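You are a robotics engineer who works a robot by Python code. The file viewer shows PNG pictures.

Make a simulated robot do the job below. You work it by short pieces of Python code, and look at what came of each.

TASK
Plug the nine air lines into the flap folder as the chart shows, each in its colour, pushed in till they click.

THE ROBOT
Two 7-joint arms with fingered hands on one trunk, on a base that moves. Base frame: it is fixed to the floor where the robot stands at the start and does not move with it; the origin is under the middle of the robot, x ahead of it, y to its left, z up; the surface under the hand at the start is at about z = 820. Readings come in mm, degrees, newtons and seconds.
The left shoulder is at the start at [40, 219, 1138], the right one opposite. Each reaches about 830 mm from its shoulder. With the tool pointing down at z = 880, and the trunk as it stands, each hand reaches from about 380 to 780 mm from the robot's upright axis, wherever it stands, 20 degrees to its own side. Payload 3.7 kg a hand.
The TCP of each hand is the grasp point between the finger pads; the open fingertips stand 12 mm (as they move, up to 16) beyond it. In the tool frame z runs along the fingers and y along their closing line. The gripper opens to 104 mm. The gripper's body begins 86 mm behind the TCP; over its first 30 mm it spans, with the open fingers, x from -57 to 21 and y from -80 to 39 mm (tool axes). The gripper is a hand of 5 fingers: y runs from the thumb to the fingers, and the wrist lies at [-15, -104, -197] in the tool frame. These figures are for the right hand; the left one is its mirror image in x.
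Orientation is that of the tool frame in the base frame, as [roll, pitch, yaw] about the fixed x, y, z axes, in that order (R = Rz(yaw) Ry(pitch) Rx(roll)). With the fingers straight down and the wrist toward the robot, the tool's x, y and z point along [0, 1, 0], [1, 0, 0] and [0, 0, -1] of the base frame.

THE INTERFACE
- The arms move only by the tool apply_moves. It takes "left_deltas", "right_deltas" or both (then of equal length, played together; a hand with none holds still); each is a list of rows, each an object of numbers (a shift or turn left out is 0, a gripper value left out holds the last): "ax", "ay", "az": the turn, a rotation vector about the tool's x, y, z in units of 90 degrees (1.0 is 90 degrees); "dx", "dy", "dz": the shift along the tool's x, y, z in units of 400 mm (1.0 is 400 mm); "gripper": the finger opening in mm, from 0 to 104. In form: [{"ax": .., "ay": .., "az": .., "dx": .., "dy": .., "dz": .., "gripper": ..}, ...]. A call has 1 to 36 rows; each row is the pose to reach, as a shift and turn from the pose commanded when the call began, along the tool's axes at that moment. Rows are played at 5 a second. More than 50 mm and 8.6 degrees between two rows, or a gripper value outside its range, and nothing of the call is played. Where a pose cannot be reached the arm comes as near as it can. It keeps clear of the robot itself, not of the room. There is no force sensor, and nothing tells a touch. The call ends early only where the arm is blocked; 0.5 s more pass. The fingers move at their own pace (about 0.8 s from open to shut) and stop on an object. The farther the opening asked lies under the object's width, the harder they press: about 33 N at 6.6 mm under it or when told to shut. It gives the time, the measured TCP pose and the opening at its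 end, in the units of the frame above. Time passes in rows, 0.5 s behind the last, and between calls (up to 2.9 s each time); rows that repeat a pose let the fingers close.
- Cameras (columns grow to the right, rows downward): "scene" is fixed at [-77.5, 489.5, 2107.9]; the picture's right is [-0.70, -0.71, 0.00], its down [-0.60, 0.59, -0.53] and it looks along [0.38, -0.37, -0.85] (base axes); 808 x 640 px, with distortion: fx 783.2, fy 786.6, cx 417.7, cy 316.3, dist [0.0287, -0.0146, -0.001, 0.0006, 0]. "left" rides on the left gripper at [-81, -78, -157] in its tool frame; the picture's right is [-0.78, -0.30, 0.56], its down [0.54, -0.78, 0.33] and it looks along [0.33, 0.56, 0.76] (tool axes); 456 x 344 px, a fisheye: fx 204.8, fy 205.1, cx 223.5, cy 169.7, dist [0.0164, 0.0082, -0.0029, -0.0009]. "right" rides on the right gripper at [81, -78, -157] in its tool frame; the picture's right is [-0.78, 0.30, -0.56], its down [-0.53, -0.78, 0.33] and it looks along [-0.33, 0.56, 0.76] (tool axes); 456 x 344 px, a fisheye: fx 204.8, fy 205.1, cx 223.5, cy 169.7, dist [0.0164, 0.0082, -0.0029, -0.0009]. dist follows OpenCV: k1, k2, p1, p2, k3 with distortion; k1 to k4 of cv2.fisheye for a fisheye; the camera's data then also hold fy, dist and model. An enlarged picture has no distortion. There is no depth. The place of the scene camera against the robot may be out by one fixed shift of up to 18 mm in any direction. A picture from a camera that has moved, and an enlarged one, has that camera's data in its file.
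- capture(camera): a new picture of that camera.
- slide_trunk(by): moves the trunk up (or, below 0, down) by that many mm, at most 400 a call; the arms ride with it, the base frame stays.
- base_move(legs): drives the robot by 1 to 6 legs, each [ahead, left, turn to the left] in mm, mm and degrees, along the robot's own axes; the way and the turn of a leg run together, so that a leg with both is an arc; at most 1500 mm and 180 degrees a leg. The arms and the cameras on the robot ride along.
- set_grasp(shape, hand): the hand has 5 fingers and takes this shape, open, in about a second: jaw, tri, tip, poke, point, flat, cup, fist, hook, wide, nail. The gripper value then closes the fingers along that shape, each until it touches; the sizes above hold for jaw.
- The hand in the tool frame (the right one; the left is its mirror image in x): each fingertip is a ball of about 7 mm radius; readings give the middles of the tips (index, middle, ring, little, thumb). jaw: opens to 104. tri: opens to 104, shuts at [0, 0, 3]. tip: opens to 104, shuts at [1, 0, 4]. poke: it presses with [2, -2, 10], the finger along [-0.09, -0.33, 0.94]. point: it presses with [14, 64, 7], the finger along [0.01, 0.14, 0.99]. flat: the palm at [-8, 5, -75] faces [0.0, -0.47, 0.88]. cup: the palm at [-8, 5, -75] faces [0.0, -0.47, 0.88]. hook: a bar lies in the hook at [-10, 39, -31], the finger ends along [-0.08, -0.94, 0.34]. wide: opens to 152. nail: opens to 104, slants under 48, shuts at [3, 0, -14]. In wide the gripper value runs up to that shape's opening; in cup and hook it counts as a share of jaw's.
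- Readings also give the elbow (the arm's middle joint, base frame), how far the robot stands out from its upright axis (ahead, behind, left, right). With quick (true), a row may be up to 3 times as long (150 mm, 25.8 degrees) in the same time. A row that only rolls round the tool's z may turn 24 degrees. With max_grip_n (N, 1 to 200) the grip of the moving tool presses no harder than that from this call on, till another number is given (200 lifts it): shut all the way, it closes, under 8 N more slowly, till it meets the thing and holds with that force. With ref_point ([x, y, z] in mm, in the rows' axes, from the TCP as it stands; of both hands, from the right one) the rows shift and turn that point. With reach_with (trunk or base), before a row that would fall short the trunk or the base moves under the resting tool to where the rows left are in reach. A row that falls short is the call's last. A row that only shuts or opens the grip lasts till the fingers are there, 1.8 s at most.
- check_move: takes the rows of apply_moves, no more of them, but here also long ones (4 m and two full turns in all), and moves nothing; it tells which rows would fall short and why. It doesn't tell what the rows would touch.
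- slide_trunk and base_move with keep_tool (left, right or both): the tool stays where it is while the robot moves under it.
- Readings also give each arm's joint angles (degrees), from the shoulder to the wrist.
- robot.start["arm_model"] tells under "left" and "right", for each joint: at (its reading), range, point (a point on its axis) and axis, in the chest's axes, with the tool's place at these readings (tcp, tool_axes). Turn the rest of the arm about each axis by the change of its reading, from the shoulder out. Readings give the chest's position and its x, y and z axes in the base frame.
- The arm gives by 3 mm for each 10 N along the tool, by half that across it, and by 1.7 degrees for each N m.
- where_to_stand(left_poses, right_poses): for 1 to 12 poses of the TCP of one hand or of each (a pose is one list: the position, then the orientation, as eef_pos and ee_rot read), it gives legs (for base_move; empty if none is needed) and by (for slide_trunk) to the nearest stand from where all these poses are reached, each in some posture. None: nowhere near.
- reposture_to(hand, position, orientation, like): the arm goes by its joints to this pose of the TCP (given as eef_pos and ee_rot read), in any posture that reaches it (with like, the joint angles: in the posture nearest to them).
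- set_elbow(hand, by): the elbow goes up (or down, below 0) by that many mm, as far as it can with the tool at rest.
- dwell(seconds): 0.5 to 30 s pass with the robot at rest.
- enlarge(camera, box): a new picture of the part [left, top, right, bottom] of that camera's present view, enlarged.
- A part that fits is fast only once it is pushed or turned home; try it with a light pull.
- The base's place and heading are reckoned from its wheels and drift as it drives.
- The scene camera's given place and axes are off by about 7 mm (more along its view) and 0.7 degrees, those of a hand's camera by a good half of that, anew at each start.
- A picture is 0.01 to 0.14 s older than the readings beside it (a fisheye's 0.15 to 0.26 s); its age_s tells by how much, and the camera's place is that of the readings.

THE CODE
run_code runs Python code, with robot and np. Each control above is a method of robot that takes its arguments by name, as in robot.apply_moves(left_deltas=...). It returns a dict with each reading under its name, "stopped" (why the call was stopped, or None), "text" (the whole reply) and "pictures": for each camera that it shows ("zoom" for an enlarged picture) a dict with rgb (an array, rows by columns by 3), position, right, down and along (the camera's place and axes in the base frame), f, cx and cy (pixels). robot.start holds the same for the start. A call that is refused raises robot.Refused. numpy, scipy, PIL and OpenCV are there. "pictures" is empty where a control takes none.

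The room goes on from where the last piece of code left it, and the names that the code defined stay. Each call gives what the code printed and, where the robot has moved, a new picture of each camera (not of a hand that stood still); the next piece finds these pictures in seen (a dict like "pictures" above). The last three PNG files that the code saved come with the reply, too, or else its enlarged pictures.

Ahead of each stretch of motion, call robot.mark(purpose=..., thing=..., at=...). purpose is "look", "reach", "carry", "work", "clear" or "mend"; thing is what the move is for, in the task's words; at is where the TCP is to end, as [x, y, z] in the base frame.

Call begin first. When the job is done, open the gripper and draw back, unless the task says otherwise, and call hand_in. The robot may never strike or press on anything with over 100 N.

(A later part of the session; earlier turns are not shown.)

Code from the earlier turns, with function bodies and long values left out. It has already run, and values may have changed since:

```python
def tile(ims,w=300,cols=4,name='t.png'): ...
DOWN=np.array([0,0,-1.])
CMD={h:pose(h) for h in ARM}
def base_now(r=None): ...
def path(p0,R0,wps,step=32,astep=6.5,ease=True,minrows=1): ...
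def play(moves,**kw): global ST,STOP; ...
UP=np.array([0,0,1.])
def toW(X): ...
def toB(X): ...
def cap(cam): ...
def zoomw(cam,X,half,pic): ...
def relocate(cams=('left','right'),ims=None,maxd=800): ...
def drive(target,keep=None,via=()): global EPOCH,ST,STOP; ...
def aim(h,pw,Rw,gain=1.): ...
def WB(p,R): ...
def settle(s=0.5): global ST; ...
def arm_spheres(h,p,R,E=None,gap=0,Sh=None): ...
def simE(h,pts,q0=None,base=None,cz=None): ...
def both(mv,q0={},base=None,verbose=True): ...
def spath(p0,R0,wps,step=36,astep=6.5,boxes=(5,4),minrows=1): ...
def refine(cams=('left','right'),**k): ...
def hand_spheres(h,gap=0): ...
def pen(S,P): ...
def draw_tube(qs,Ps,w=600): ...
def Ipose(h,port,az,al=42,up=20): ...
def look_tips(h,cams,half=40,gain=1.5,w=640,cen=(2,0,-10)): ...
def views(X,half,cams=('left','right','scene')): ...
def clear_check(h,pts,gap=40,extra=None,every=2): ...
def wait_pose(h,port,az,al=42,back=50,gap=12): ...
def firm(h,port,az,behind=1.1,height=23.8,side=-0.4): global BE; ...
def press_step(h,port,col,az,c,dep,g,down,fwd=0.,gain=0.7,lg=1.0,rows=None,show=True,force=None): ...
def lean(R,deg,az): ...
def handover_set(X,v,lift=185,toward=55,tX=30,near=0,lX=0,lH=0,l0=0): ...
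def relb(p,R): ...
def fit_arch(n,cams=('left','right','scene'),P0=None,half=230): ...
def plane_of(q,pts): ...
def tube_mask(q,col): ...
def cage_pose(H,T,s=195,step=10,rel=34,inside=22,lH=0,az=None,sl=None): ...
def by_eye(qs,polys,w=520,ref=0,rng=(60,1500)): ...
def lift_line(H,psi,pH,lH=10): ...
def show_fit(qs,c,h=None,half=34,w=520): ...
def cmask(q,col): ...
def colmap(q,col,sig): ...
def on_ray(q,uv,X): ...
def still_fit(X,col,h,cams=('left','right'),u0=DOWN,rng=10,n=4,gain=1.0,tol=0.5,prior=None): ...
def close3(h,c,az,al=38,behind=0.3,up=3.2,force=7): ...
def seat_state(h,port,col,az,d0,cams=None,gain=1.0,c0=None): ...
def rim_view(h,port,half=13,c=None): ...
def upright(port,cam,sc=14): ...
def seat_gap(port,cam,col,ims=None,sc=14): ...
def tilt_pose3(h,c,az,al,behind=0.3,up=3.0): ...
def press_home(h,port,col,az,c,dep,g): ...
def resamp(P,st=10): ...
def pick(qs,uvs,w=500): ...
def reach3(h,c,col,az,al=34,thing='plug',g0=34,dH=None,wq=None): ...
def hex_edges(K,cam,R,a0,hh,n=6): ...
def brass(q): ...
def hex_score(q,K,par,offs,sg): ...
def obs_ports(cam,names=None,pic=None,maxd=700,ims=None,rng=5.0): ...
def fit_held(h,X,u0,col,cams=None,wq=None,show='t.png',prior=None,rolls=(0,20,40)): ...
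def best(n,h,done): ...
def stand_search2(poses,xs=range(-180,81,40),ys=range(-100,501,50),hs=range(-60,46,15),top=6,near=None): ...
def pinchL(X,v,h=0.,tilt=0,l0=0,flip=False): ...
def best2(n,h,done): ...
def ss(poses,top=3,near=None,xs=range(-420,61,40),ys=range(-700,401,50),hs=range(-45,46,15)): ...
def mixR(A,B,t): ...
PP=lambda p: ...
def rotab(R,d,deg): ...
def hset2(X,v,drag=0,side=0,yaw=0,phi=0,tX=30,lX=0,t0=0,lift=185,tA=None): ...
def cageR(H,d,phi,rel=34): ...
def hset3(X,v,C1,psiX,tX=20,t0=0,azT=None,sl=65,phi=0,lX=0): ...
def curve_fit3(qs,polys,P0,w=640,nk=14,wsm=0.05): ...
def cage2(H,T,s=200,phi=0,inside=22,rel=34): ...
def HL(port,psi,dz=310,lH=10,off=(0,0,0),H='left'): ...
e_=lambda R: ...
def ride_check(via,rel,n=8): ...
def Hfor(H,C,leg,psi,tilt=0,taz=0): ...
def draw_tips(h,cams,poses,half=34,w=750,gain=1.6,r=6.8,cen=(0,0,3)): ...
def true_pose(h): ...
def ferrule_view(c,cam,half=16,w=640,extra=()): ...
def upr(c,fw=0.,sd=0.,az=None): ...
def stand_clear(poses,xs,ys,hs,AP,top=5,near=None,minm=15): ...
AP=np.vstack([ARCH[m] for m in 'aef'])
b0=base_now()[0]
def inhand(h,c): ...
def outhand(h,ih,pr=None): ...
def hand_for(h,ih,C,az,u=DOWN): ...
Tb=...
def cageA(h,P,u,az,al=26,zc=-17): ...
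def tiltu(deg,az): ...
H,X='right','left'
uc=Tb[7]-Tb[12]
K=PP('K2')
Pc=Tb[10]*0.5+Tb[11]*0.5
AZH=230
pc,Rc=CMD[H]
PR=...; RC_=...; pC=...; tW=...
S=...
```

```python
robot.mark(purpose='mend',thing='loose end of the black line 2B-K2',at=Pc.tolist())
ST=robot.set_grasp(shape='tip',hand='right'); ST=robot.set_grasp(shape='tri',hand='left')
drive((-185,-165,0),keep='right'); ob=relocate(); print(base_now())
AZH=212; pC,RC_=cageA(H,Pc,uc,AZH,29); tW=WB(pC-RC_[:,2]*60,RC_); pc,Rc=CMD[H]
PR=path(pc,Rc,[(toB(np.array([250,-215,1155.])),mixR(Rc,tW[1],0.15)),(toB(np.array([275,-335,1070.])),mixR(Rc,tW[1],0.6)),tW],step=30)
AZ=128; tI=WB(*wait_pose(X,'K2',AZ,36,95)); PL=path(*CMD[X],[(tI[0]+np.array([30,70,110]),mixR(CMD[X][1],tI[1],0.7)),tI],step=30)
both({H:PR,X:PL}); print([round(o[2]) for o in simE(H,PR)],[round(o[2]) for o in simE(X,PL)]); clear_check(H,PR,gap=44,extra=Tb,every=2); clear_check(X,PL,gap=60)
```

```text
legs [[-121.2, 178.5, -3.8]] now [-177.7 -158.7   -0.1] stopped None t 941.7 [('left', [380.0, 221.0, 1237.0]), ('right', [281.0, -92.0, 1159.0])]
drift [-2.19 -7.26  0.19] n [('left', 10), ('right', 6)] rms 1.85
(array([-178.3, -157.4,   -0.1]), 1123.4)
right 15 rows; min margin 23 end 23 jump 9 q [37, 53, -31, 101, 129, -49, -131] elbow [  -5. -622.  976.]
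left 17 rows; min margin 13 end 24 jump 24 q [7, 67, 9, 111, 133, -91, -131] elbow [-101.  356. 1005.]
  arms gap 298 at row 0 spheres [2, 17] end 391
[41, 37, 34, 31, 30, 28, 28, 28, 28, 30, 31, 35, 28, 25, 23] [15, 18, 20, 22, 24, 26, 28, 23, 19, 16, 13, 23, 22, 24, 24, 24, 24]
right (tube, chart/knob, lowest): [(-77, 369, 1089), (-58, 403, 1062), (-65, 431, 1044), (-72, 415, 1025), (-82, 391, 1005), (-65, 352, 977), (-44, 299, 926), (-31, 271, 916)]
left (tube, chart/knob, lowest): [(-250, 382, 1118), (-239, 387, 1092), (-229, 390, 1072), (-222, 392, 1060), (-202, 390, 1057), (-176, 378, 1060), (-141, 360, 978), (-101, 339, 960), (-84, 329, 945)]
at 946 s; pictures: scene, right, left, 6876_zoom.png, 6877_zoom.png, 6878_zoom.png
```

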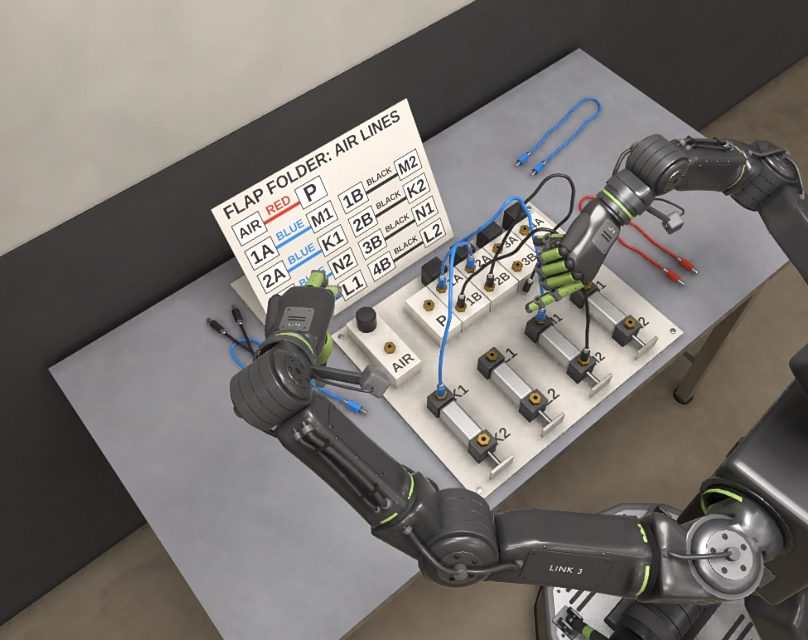

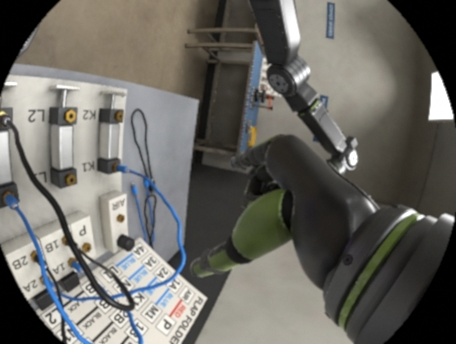

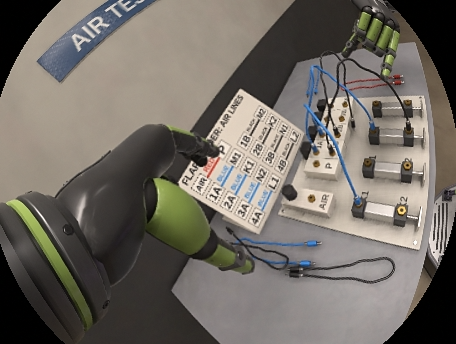

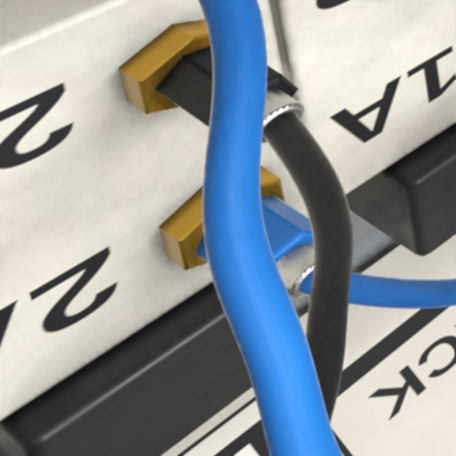

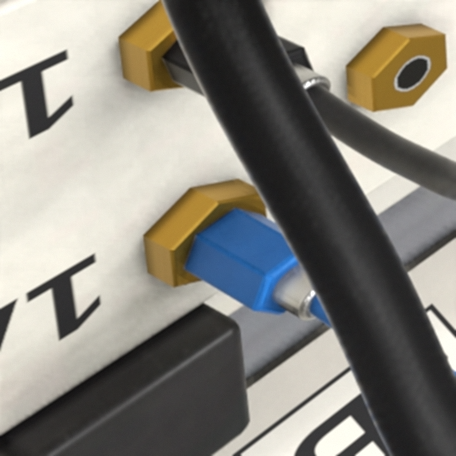

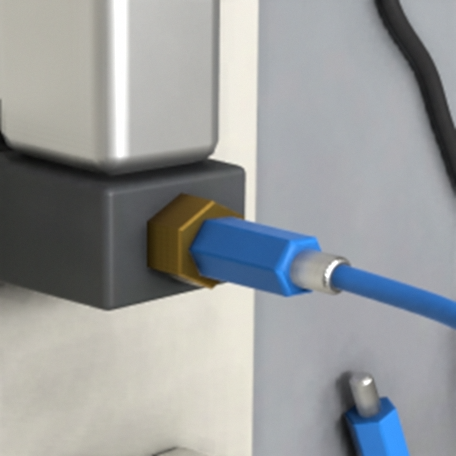

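```python
robot.mark(purpose='mend',thing='tube above the loose plug',at=pC.tolist())
n=len(PR); play({H:(PR,list(np.maximum(np.linspace(90,-40,n),40)))},max_grip_n=200); settle(0.5); refine(('left','right','scene'))
qs=views(Pc,90,('right','left','scene')); tile(draw_tube(qs,[Tb[:20]],w=600),600,3,'t.png')
```

```text
t 950.4 stopped None
right [ 345.6 -307.7  997.3] err [-1.7  0.1  0.6] [-0.3  0.2  0.3] gap 36.2 tips [0.1, 26.7, 4.1] [0.2, -28.2, 2.9] q [40, 55, -36, 101, 132, -47, -132] elbow [-4.8, -630.9, 986.2] cz 1124.1
left pose fix [-0.38 -1.17 -0.18 -0.03  0.06  0.02] sd [0.37 0.25 0.35 0.03 0.04 0.02] ports ['AIR', 'P', 'K2', 'L1', 'L2', '3B', 'N2', 'K1'] rms 0.04
right pose fix [-0.44  3.31  2.63  0.11  0.04  0.01] sd [0.19 0.19 0.18 0.05 0.03 0.04] ports ['4A', '4B', 'N1', 'N2', 'M1', '3B', '2A'] rms 0.19
scene pose fix [ 0.02 -0.12 -0.04  0.    0.    0.  ] sd [0.6  0.51 0.54 0.02 0.03 0.01] ports ['AIR', 'P', 'K2', 'L1', 'L2', '3B', '4A', 'N1', 'N2'] rms 0.03
at 959 s; pictures: scene, right, t.png
```

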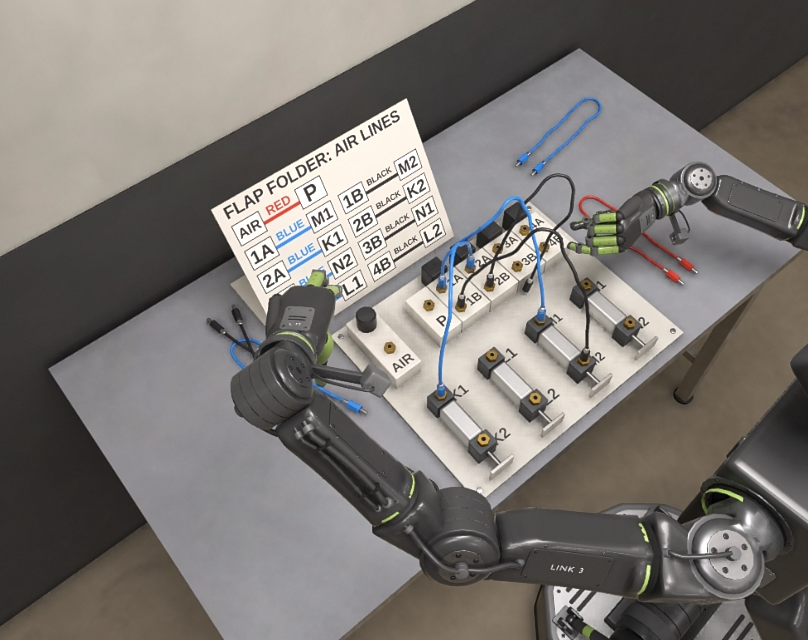

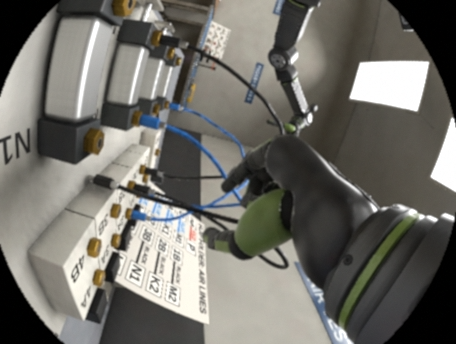

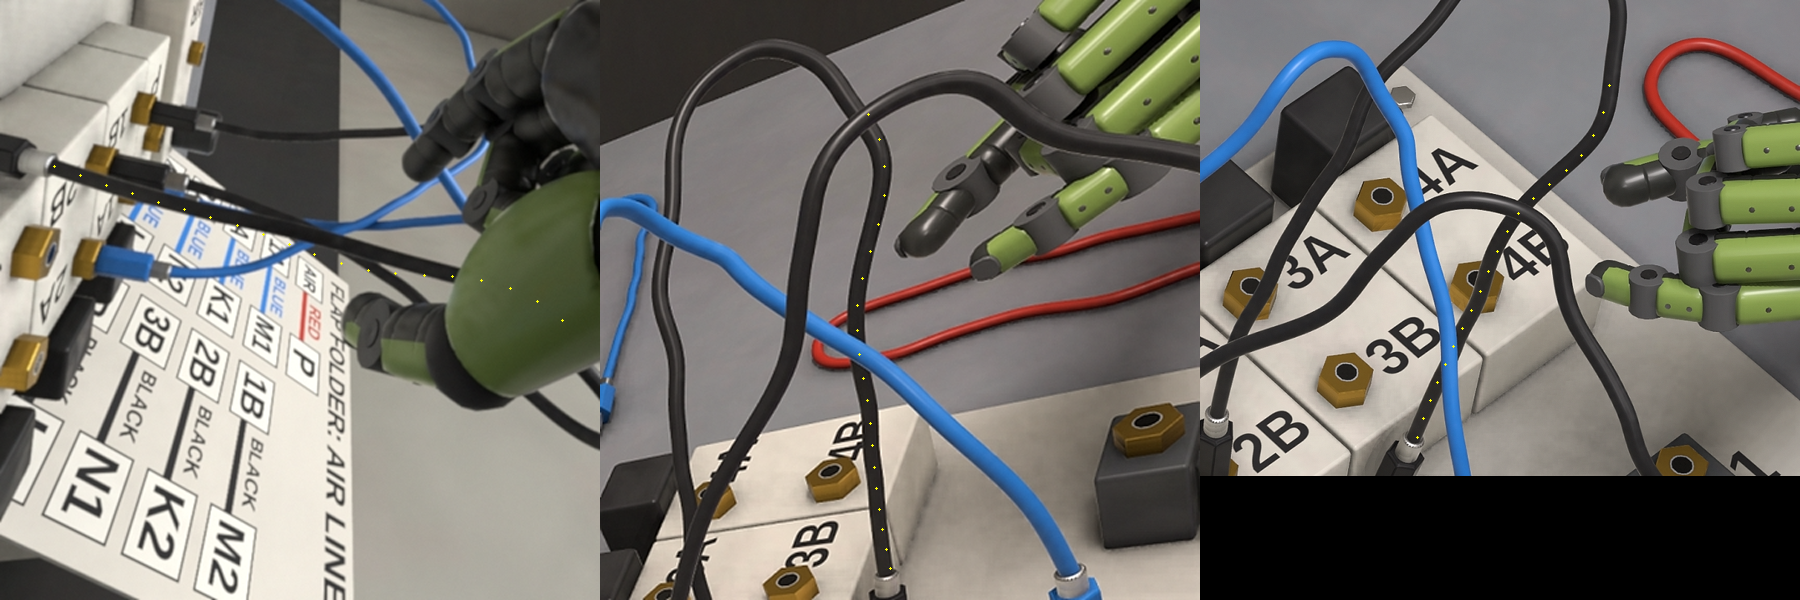

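```python
p0=[(55,165),(105,183),(160,198),(215,213),(270,228),(330,243),(390,258),(450,277)]
p1=[(887,572),(875,470),(866,390),(857,330),(862,270),(875,220),(884,170),(872,122)]
p2=[(1418,438),(1445,365),(1470,310),(1495,250),(1520,210),(1560,175),(1595,135),(1612,85)]
Tl=curve_fit3(qs,[p0,p1,p2],Tb[:22],w=600,nk=8); print(Tl[::2].round())
Pc=Tl[10]*0.5+Tl[11]*0.5; uc=Tl[7]-Tl[13]; pC,RC_=cageA(H,Pc,uc,AZH,29); print(((Tl[6:20]-pC)@RC_).round().tolist())
S=arm_spheres(H,pC,RC_,None,34); print('arches',round(-pen(S,AP).max()),'own',round(-pen(S,Tl[13:]).max()))
t=aim(H,pC,RC_); PR=path(*CMD[H],[(t[0]-t[1][:,2]*32,t[1]),t],step=14); n=len(PR); both({H:PR})
play({H:(PR,list(np.linspace(40,30,n)))}); settle(0.5)
look_tips(H,('right','left','scene'),half=45,gain=1.4,w=600,cen=(0,0,-14))
```

```text
rms 0.43
[[ 382. -262.  881.]
 [ 381. -267.  900.]
 [ 381. -271.  920.]
 [ 380. -275.  940.]
 [ 378. -279.  959.]
 [ 377. -282.  979.]
 [ 376. -285.  998.]
 [ 371. -294. 1015.]
 [ 365. -305. 1031.]
 [ 363. -313. 1049.]
 [ 369. -321. 1067.]]
[[40.0, -1.0, 3.0], [31.0, -1.0, -2.0], [23.0, -1.0, -6.0], [14.0, -1.0, -11.0], [5.0, -0.0, -15.0], [-5.0, 0.0, -19.0], [-13.0, 0.0, -24.0], [-21.0, -1.0, -31.0], [-27.0, -2.0, -38.0], [-33.0, -4.0, -46.0], [-40.0, -6.0, -53.0], [-47.0, -7.0, -60.0], [-55.0, -10.0, -65.0], [-64.0, -13.0, -68.0]]
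arches 8 own -1
right 7 rows; min margin 26 end 26 jump 3 q [48, 46, -44, 92, 125, -46, -135] elbow [  42. -594.  983.]
  arms gap 500 at row 6 spheres [0, 2] end 500
t 963.1 stopped None
right [ 393.2 -270.1  977.2] err [-1.8 -1.1  1.7] [ 0.  -0.1  0. ] gap 28.5 tips [-0.7, 22.3, 4.6] [0.0, -23.3, 2.1] q [48, 45, -43, 92, 124, -46, -134] elbow [42.6, -592.4, 981.9] cz 1125.8
at 965 s; pictures: scene, right, t.png
```

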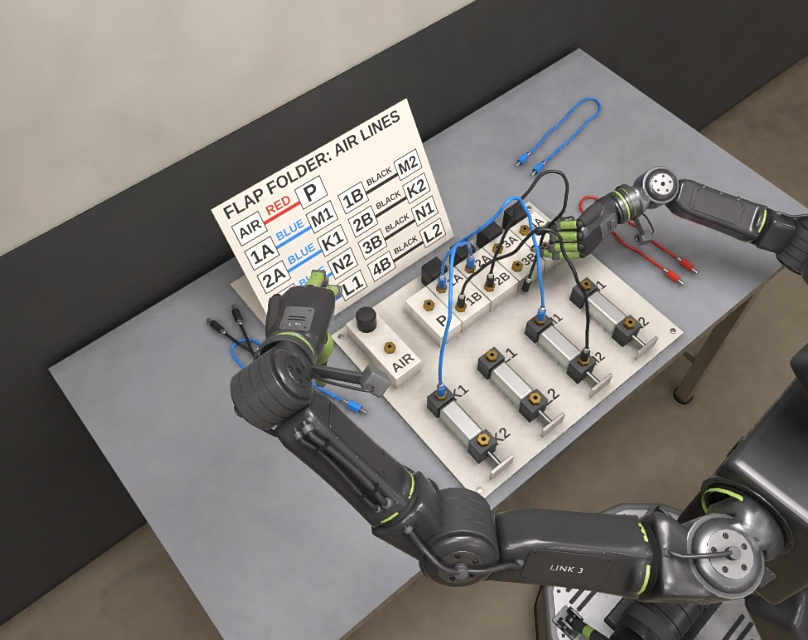

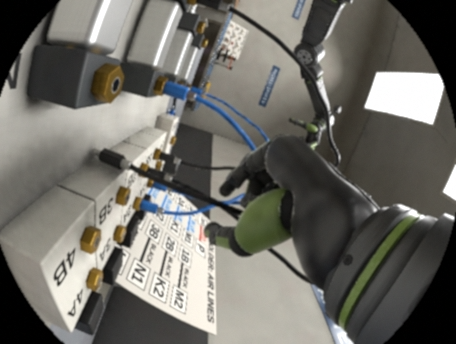

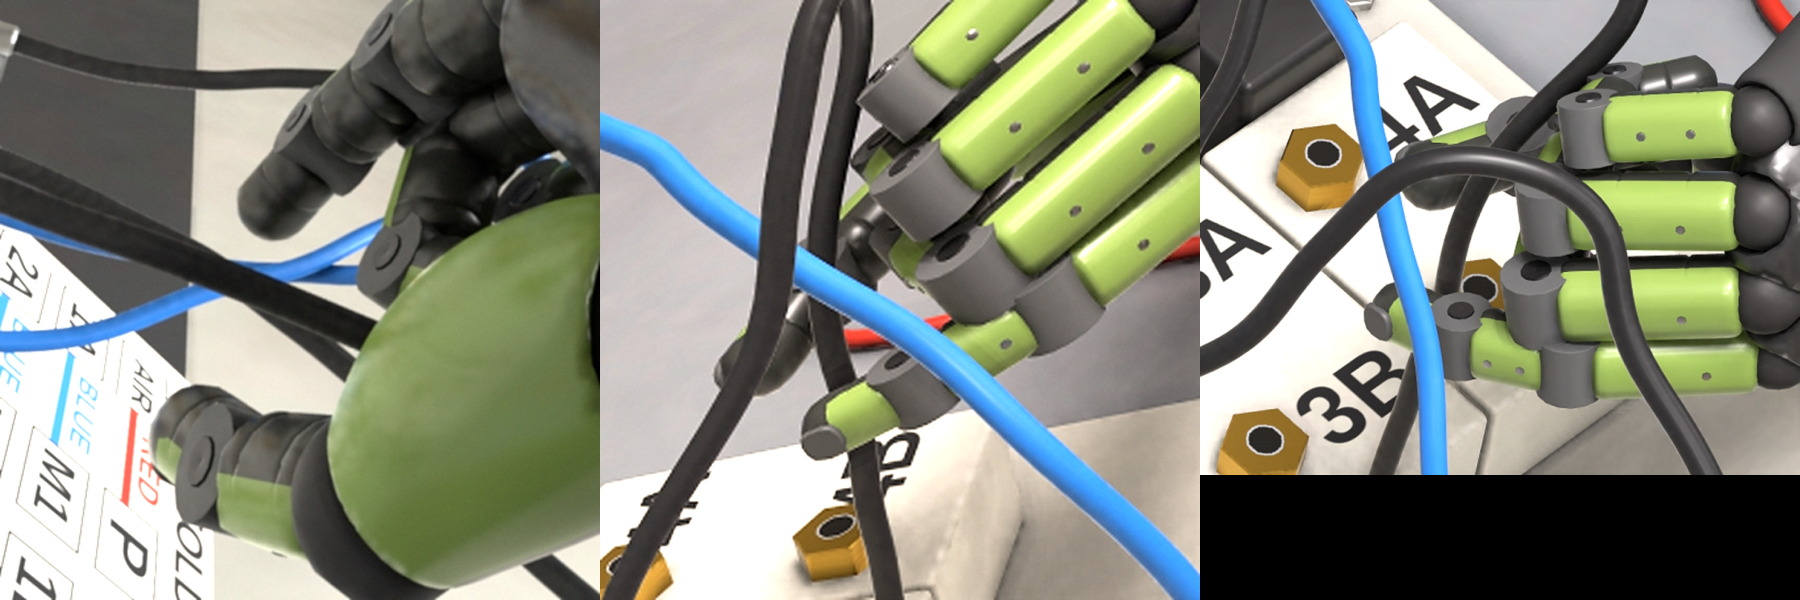

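```python
refine((H,)); pt,Rt=true_pose(H); qs=[zoomw(c_,pt+Rt@[0,0,-14],45,cap(c_))[1] for c_ in ('right','left','scene')]
p0=[(0,165),(100,215),(200,262),(290,303),(365,333)]
p1=[(885,595),(865,460),(835,360),(825,310),(822,230),(835,140),(850,70)]
p2=[(1385,470),(1408,370),(1450,280),(1455,235),(1475,185),(1520,135),(1575,85),(1630,20)]
Tm=curve_fit3(qs,[p0,p1,p2],Tl[3:19],w=600,nk=7); print(((Tm-pt)@Rt).round().tolist())
```

```text
right pose fix [-0.58  4.34  2.71 -0.06  0.01 -0.17] sd [0.18 0.19 0.17 0.04 0.05 0.05] ports ['4A', '4B', 'N1', '3B', '2B', '2A', '1B'] rms 0.19
rms 0.82
[[70.0, 1.0, 15.0], [65.0, 6.0, 21.0], [56.0, 9.0, 25.0], [47.0, 9.0, 22.0], [38.0, 7.0, 17.0], [30.0, 4.0, 12.0], [22.0, 3.0, 7.0], [13.0, 2.0, 2.0], [3.0, 2.0, -1.0], [-6.0, 2.0, -4.0], [-16.0, 2.0, -8.0], [-23.0, -1.0, -14.0], [-29.0, -5.0, -20.0], [-35.0, -9.0, -28.0], [-40.0, -13.0, -35.0], [-46.0, -17.0, -43.0]]
at 970 s; pictures: 6952_zoom.png, 6954_zoom.png, 6956_zoom.png
```

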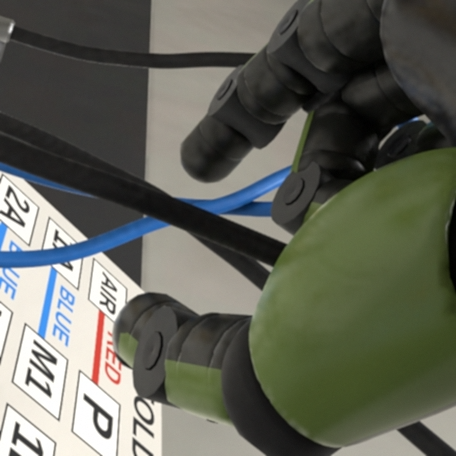

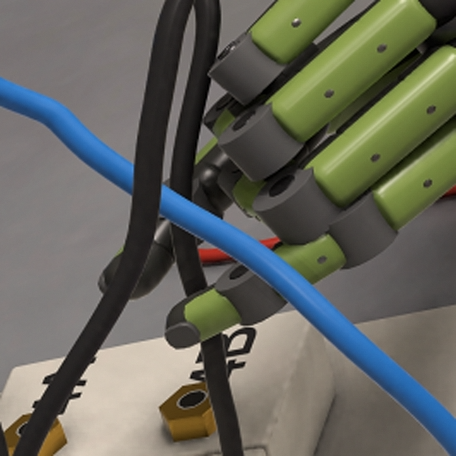

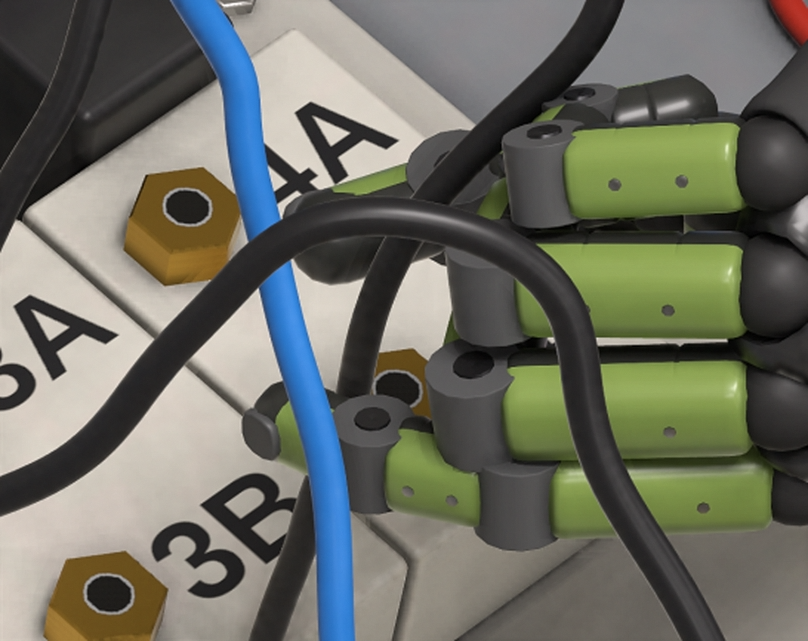

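```python
piv=pt+Rt@np.array([-38,-10,-33.])
for ang in (18,-18):
    Rn=rotab(Rt,Rt[:,1],ang); pn=piv+Rn@(Rt.T@(pt-piv)); loc=(Tm-pn)@Rn; z0=np.interp(0,loc[4:,0][::-1],loc[4:,2][::-1]); print(ang,round(z0,1),pn.round())
    if z0<-8: good=(pn+Rn[:,2]*2,Rn)
t=aim(H,*good); PR=path(*CMD[H],[t],step=10,astep=5); both({H:PR}); S=arm_spheres(H,*good,None,30); print('low',(S[:,2]-S[:,3]).min().round(),S[24].round(),'arches',round(-pen(S,AP).max()))
```

```text
18 17.0 [ 378. -282.  975.]
-18 -15.1 [ 404. -268.  987.]
right 6 rows; min margin 7 end 7 jump 7 q [40, 42, -40, 89, 141, -40, -165] elbow [  31. -577.  950.]
  arms gap 492 at row 5 spheres [0, 2] end 492
low 865.0 [ 307. -406.  896.   22.] arches 0
at 972 s; pictures: none, as the robot has not moved
```

```python
Rn=rotab(Rt,Rt[:,1],-15); pn=piv+Rn@(Rt.T@(pt-piv))+Rn[:,2]*4; t=aim(H,pn,Rn); PR=path(*CMD[H],[t],step=10,astep=5); both({H:PR})
play({H:(PR,None)}); settle(0.5); refine((H,))
pt,Rt=true_pose(H); qs=[zoomw(c_,pt+Rt@[0,0,-14],45,cap(c_))[1] for c_ in ('right','left','scene')]; tile(draw_tube(qs,[Tm[3:]],w=600),600,3,'t.png'); print(((Tm-pt)@Rt).round().tolist())
```

```text
right 5 rows; min margin 12 end 12 jump 8 q [41, 42, -40, 89, 137, -41, -159] elbow [  34. -578.  954.]
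  arms gap 492 at row 4 spheres [0, 2] end 492
t 975.6 stopped None
right [ 410.4 -261.8  983.8] err [ 1.9 -0.1  1.9] [ 0.1 -0.2  0. ] gap 28.2 tips [-0.7, 22.3, 4.6] [0.0, -23.3, 2.1] q [38, 38, -33, 89, 128, -45, -154] elbow [31.7, -566.4, 936.3] cz 1125.8
right pose fix [-0.3   3.59  2.35  0.23 -0.04  0.03] sd [0.56 0.26 0.91 0.16 0.05 0.09] ports ['1B', 'L2'] rms 0.05
[[79.0, 2.0, -19.0], [75.0, 7.0, -12.0], [67.0, 11.0, -6.0], [58.0, 10.0, -7.0], [48.0, 8.0, -9.0], [39.0, 6.0, -12.0], [29.0, 5.0, -15.0], [20.0, 4.0, -17.0], [10.0, 4.0, -17.0], [-0.0, 4.0, -18.0], [-10.0, 3.0, -19.0], [-19.0, 1.0, -23.0], [-27.0, -3.0, -28.0], [-34.0, -7.0, -33.0], [-41.0, -11.0, -39.0], [-49.0, -14.0, -45.0]]
at 981 s; pictures: scene, right, t.png
```

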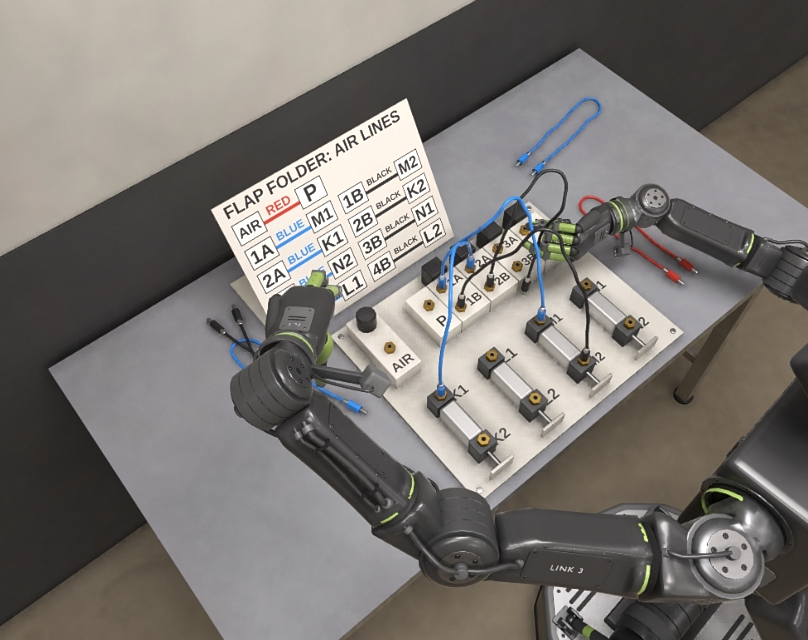

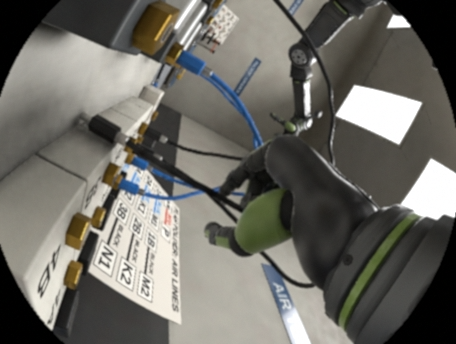

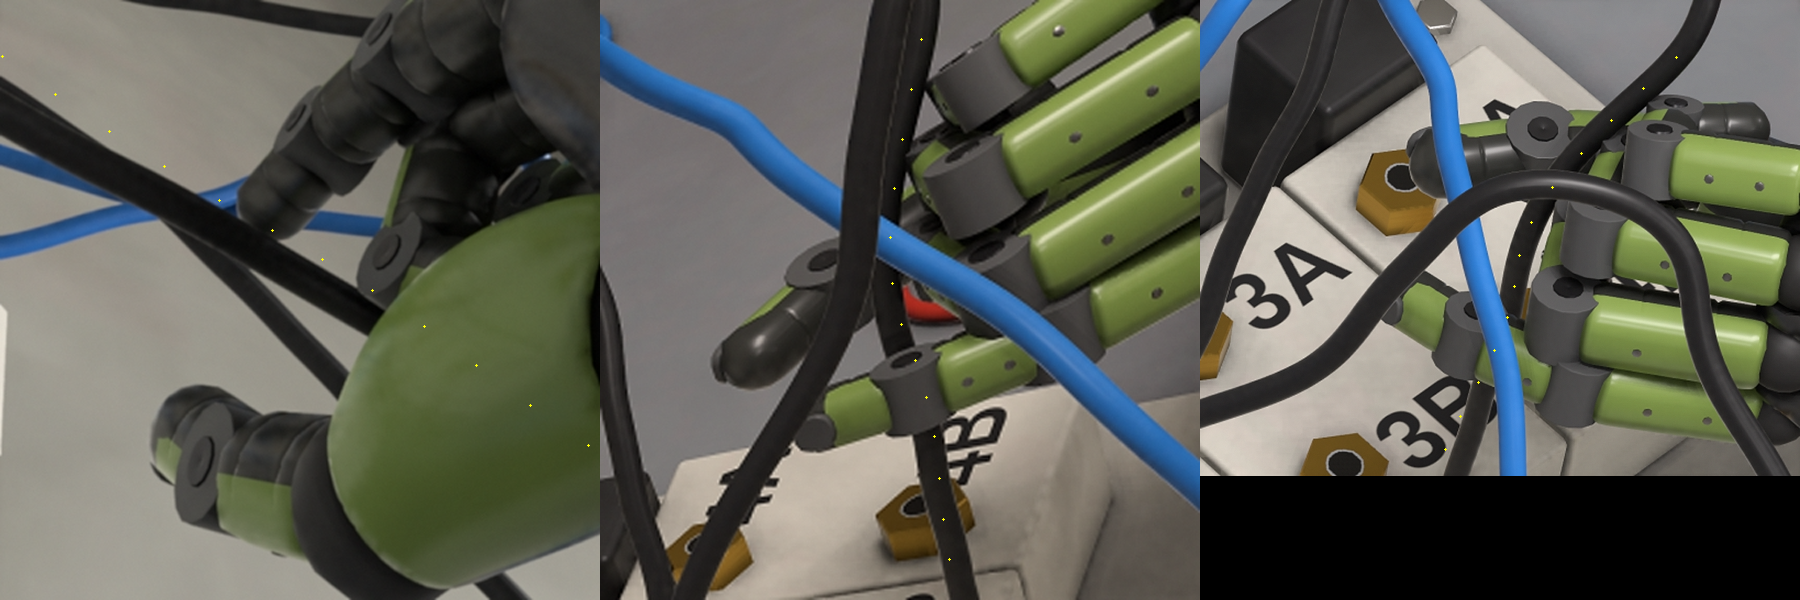

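```python
play({H:([CMD[H]],0)},max_grip_n=200); settle(0.5)
look_tips(H,('right','left','scene'),half=45,gain=1.4,w=600,cen=(0,0,-14))
qz=views(np.array([385,-259,870.]),60,('right','left','scene')); tile([q_['rgb'] for q_ in qz],500,3,'u.png')
```

```text
t 984.5 stopped None
right [ 410.7 -261.8  983.7] err [ 2.2 -0.1  1.8] [ 0.  -0.1  0.1] gap 0.2 tips [2.0, 2.5, 3.1] [-1.4, -9.3, 4.9] q [38, 38, -33, 89, 128, -45, -154] elbow [32.4, -566.8, 937.2] cz 1125.8
at 988 s; pictures: scene, right, t.png, u.png
```

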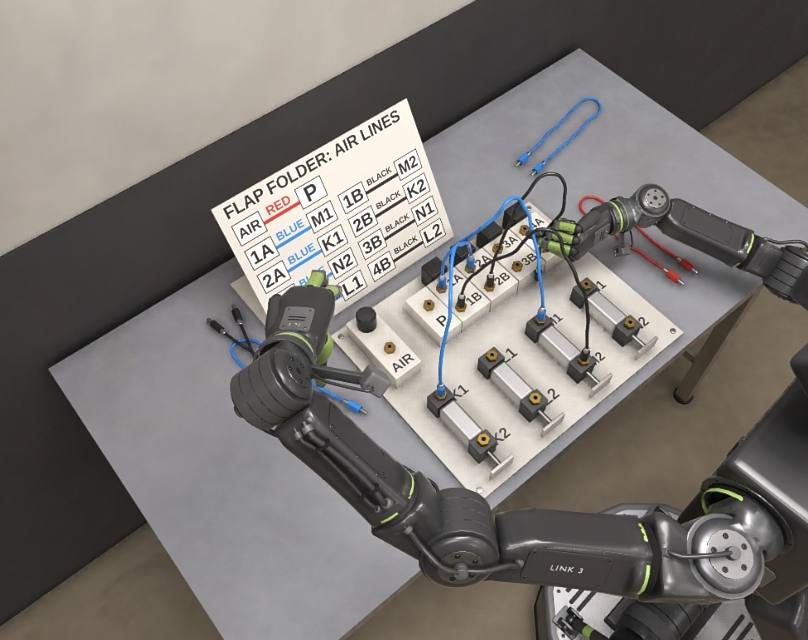

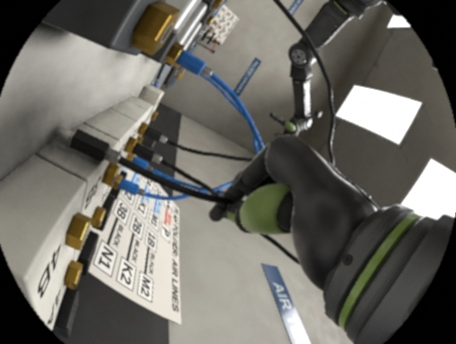

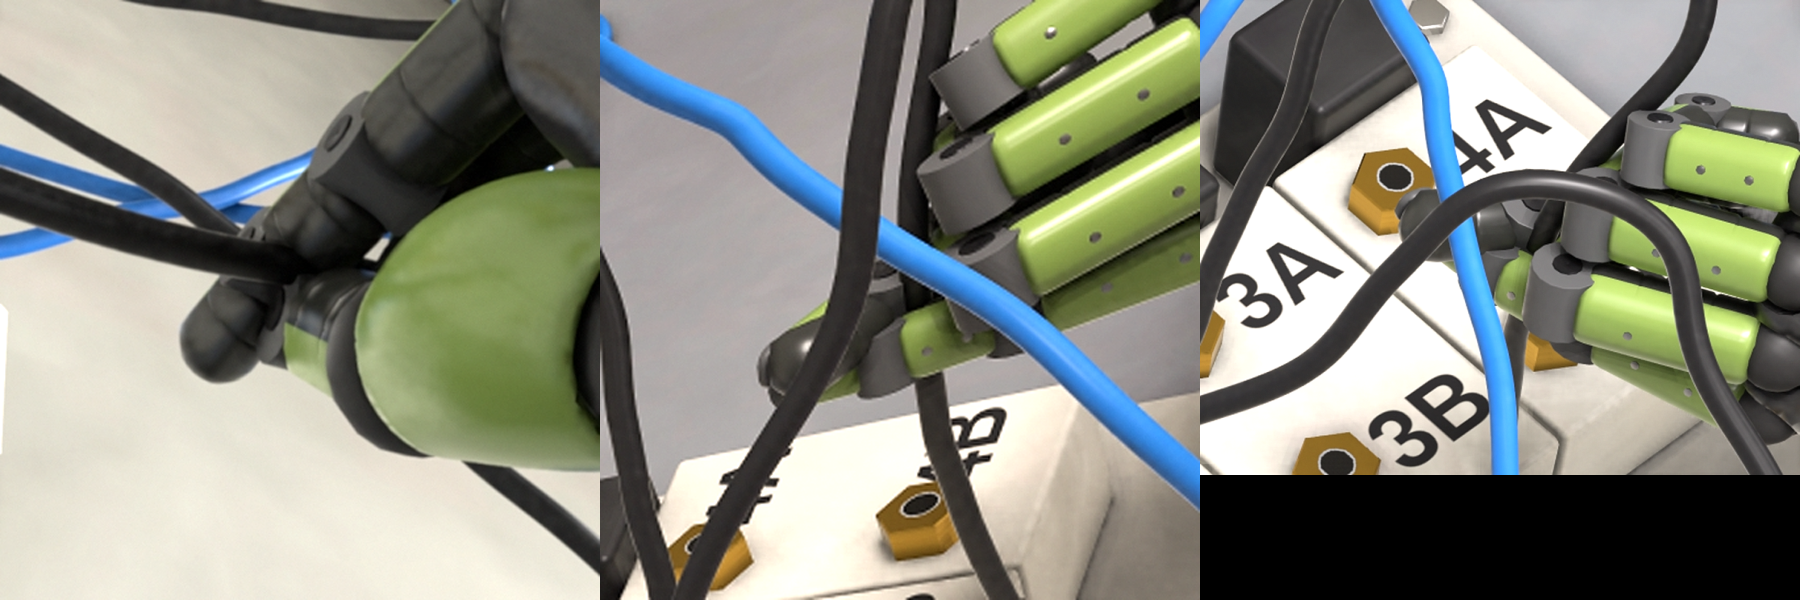

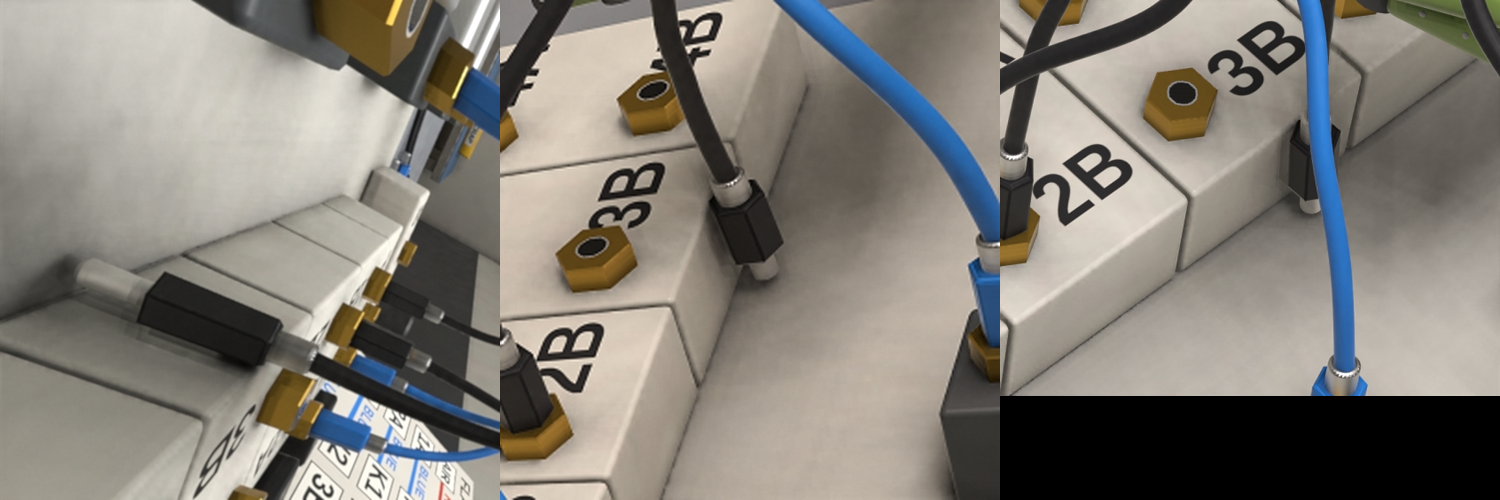

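```python
pc,Rc=CMD[H]; t1=aim(H,*cageA(H,(300,-300,1095),DOWN,210,42,zc=-22))
PR=spath(pc,Rc,[(pc+np.array([-22,-14,40]),mixR(Rc,t1[1],0.3)),t1],step=22,astep=5,boxes=(3,3)); both({H:PR}); print([round(o[2]) for o in simE(H,PR)]); clear_check(H,PR,gap=0)
robot.mark(purpose='carry',thing='second black plug to K2',at=t1[0].tolist())
play({H:(PR,None)}); settle(0.8); refine((H,)); pt,Rt=true_pose(H)
qs=views(np.array([340,-260,1040.]),190,('right','left','scene')); tile([q_['rgb'] for q_ in qs],640,3,'t.png')
```

```text
right 12 rows; min margin 13 end 39 jump 10 q [81, 55, -59, 105, 116, -62, -90] elbow [  55. -626. 1106.]
  arms gap 466 at row 11 spheres [2, 17] end 466
[13, 16, 25, 34, 37, 38, 41, 40, 39, 39, 39, 39]
right (tube, chart/knob, lowest): [(-12, 228, 885), (-23, 252, 937), (-34, 284, 999), (-47, 316, 1024), (-46, 342, 1041), (-48, 349, 1046)]
t 992.6 stopped None
right [ 314.8 -282.1 1082.8] err [-0.7 -0.4  1.5] [-0.1  0.2  0. ] gap 0.2 tips [3.9, -9.5, -0.7] [-6.7, 4.3, 0.2] q [78, 53, -54, 105, 114, -64, -87] elbow [60.0, -625.7, 1094.1] cz 1123.8
right pose fix [-0.64  3.96  0.82 -0.01 -0.12 -0.11] sd [0.18 0.11 0.18 0.02 0.03 0.02] ports ['AIR', 'P', 'K2', 'L1', '3A', '3B', '4A', '4B', 'N1', 'N2', 'M2', 'M1', '2B'] rms 0.1
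at 997 s; pictures: scene, right, t.png
```

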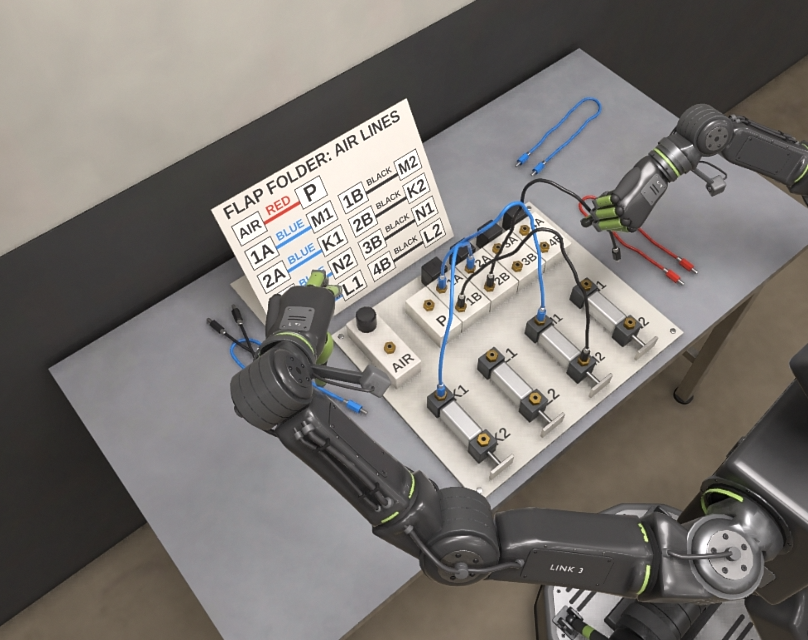

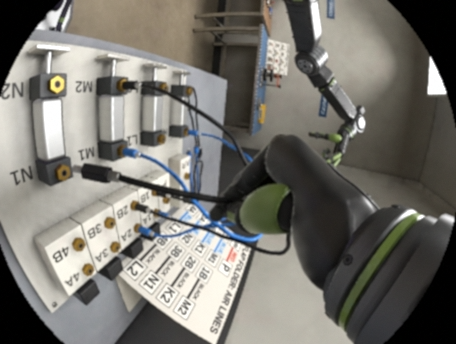

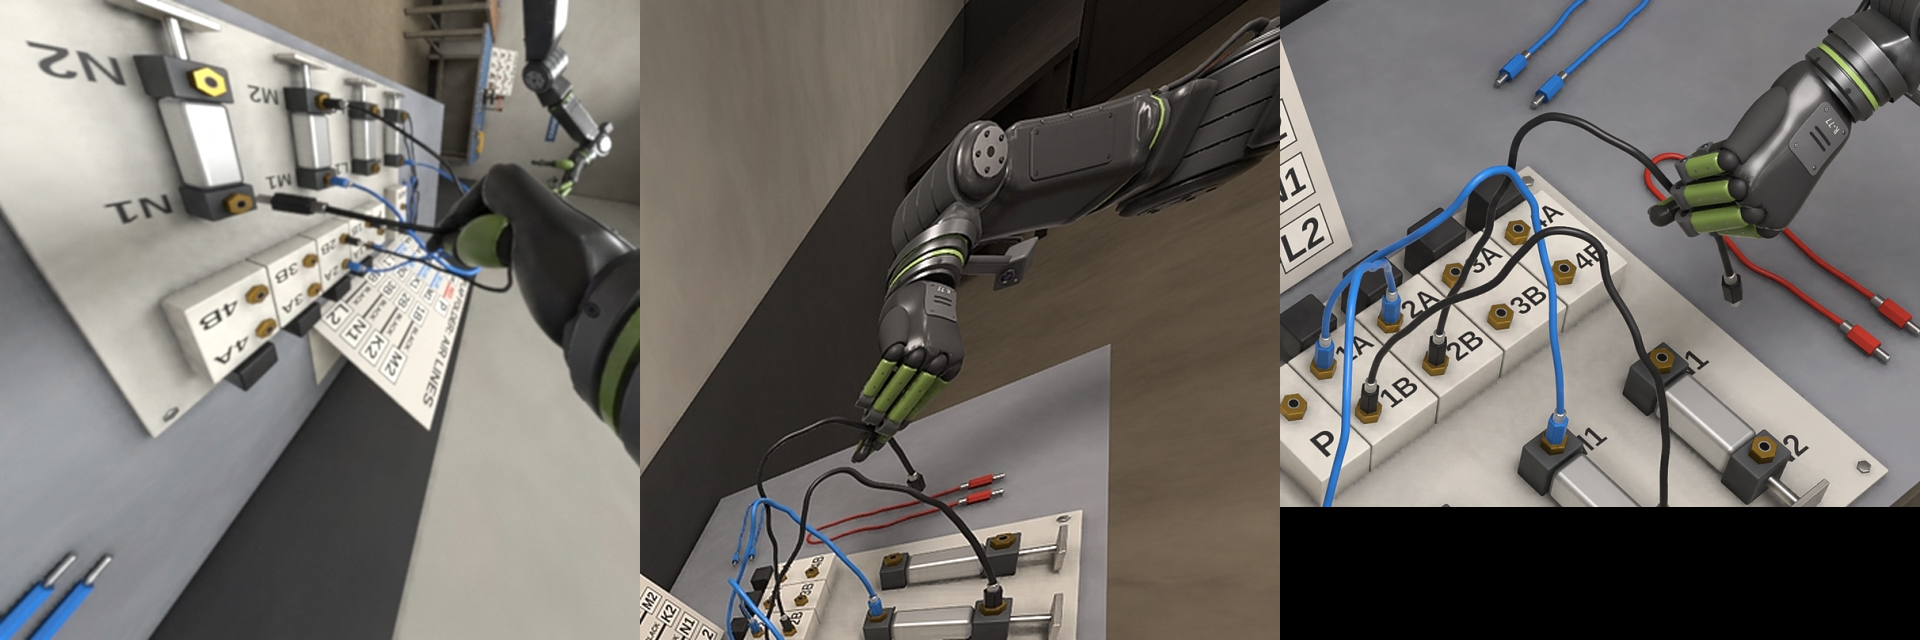

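```python
Cs=pick(qs,[(292,204),(916,483),(1732,289)],w=640)
c=fit_held(X,Cs,(-0.2,-0.1,-0.95),'black',cams=('right','left','scene'),show='u.png'); IHH=inhand(H,c); print('in hand',IHH[0].round(),IHH[1].round(2),'world off',(c[0]-pt).round())
Tm=by_eye(qs[1:],[[(865+0,420),(835,420),(800,430),(775,448),(762,475),(763,500),(775,545),(778,590),(786,615)],[(1680,200),(1640,155),(1595,130),(1555,117),(1525,130),(1513,160),(1500,210),(1470,265),(1445,310),(1438,335)]] if 0 else [[(225,420),(195,420),(160,430),(135,448),(122,475),(123,500),(135,545),(138,590),(146,615)],[(1040,200),(1000,155),(955,130),(915,117),(885,130),(873,160),(860,210),(830,265),(805,310),(798,335)]],w=640); print(Tm.round())
```

```text
picked [ 271.3 -344.3  985.7] [0.2 0.8 0.7]
right pose fix [-0.69  3.9   0.83 -0.01 -0.13 -0.11] sd [0.18 0.12 0.18 0.02 0.03 0.02] ports ['AIR', 'P', 'K2', 'L1', '3A', '3B', '4A', '4B', 'N1', 'N2', 'M2', 'M1', '2B'] rms 0.1
left pose fix [-0.56 -0.94 -0.35 -0.05  0.04  0.02] sd [0.37 0.24 0.35 0.03 0.04 0.02] ports ['AIR', 'P', 'K2', 'L1', 'L2', '3B', 'N2', 'K1'] rms 0.02
C [ 273.2 -346.7  984.7] u [-0.091 -0.292 -0.952] flat az 35 scores/tip along view [(0.75, np.float64(0.0)), (0.75, np.float64(-0.0)), (0.75, np.float64(0.0)), (0.75, np.float64(0.1)), (0.75, np.float64(0.1)), (0.75, np.float64(-0.0)), (0.75, np.float64(0.0))]
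axis ahead of the grip -337.2, sideways 317.9, grip above centre 410.7, alpha 75.1 beta -8.1 | tips (up,fwd,side) [[417.5, 328.1, -262.8], [422.8, 344.8, -263.4], [404.3, 335.7, -380.0]]
in hand [114. -29.  20.] [ 0.86 -0.21  0.47] world off [-39. -56. -98.]
[[ 305. -273. 1130.    1.]
 [ 280.    5. 1258.    0.]
 [ 360. -254. 1161.    0.]
 [ 359. -154. 1195.    0.]
 [ 403. -226. 1142.    0.]
 [ 417. -243. 1101.    0.]
 [ 415. -224. 1036.    0.]
 [ 427. -208.  962.    0.]
 [ 423. -193.  918.    4.]]
at 1008 s; pictures: u.png
```

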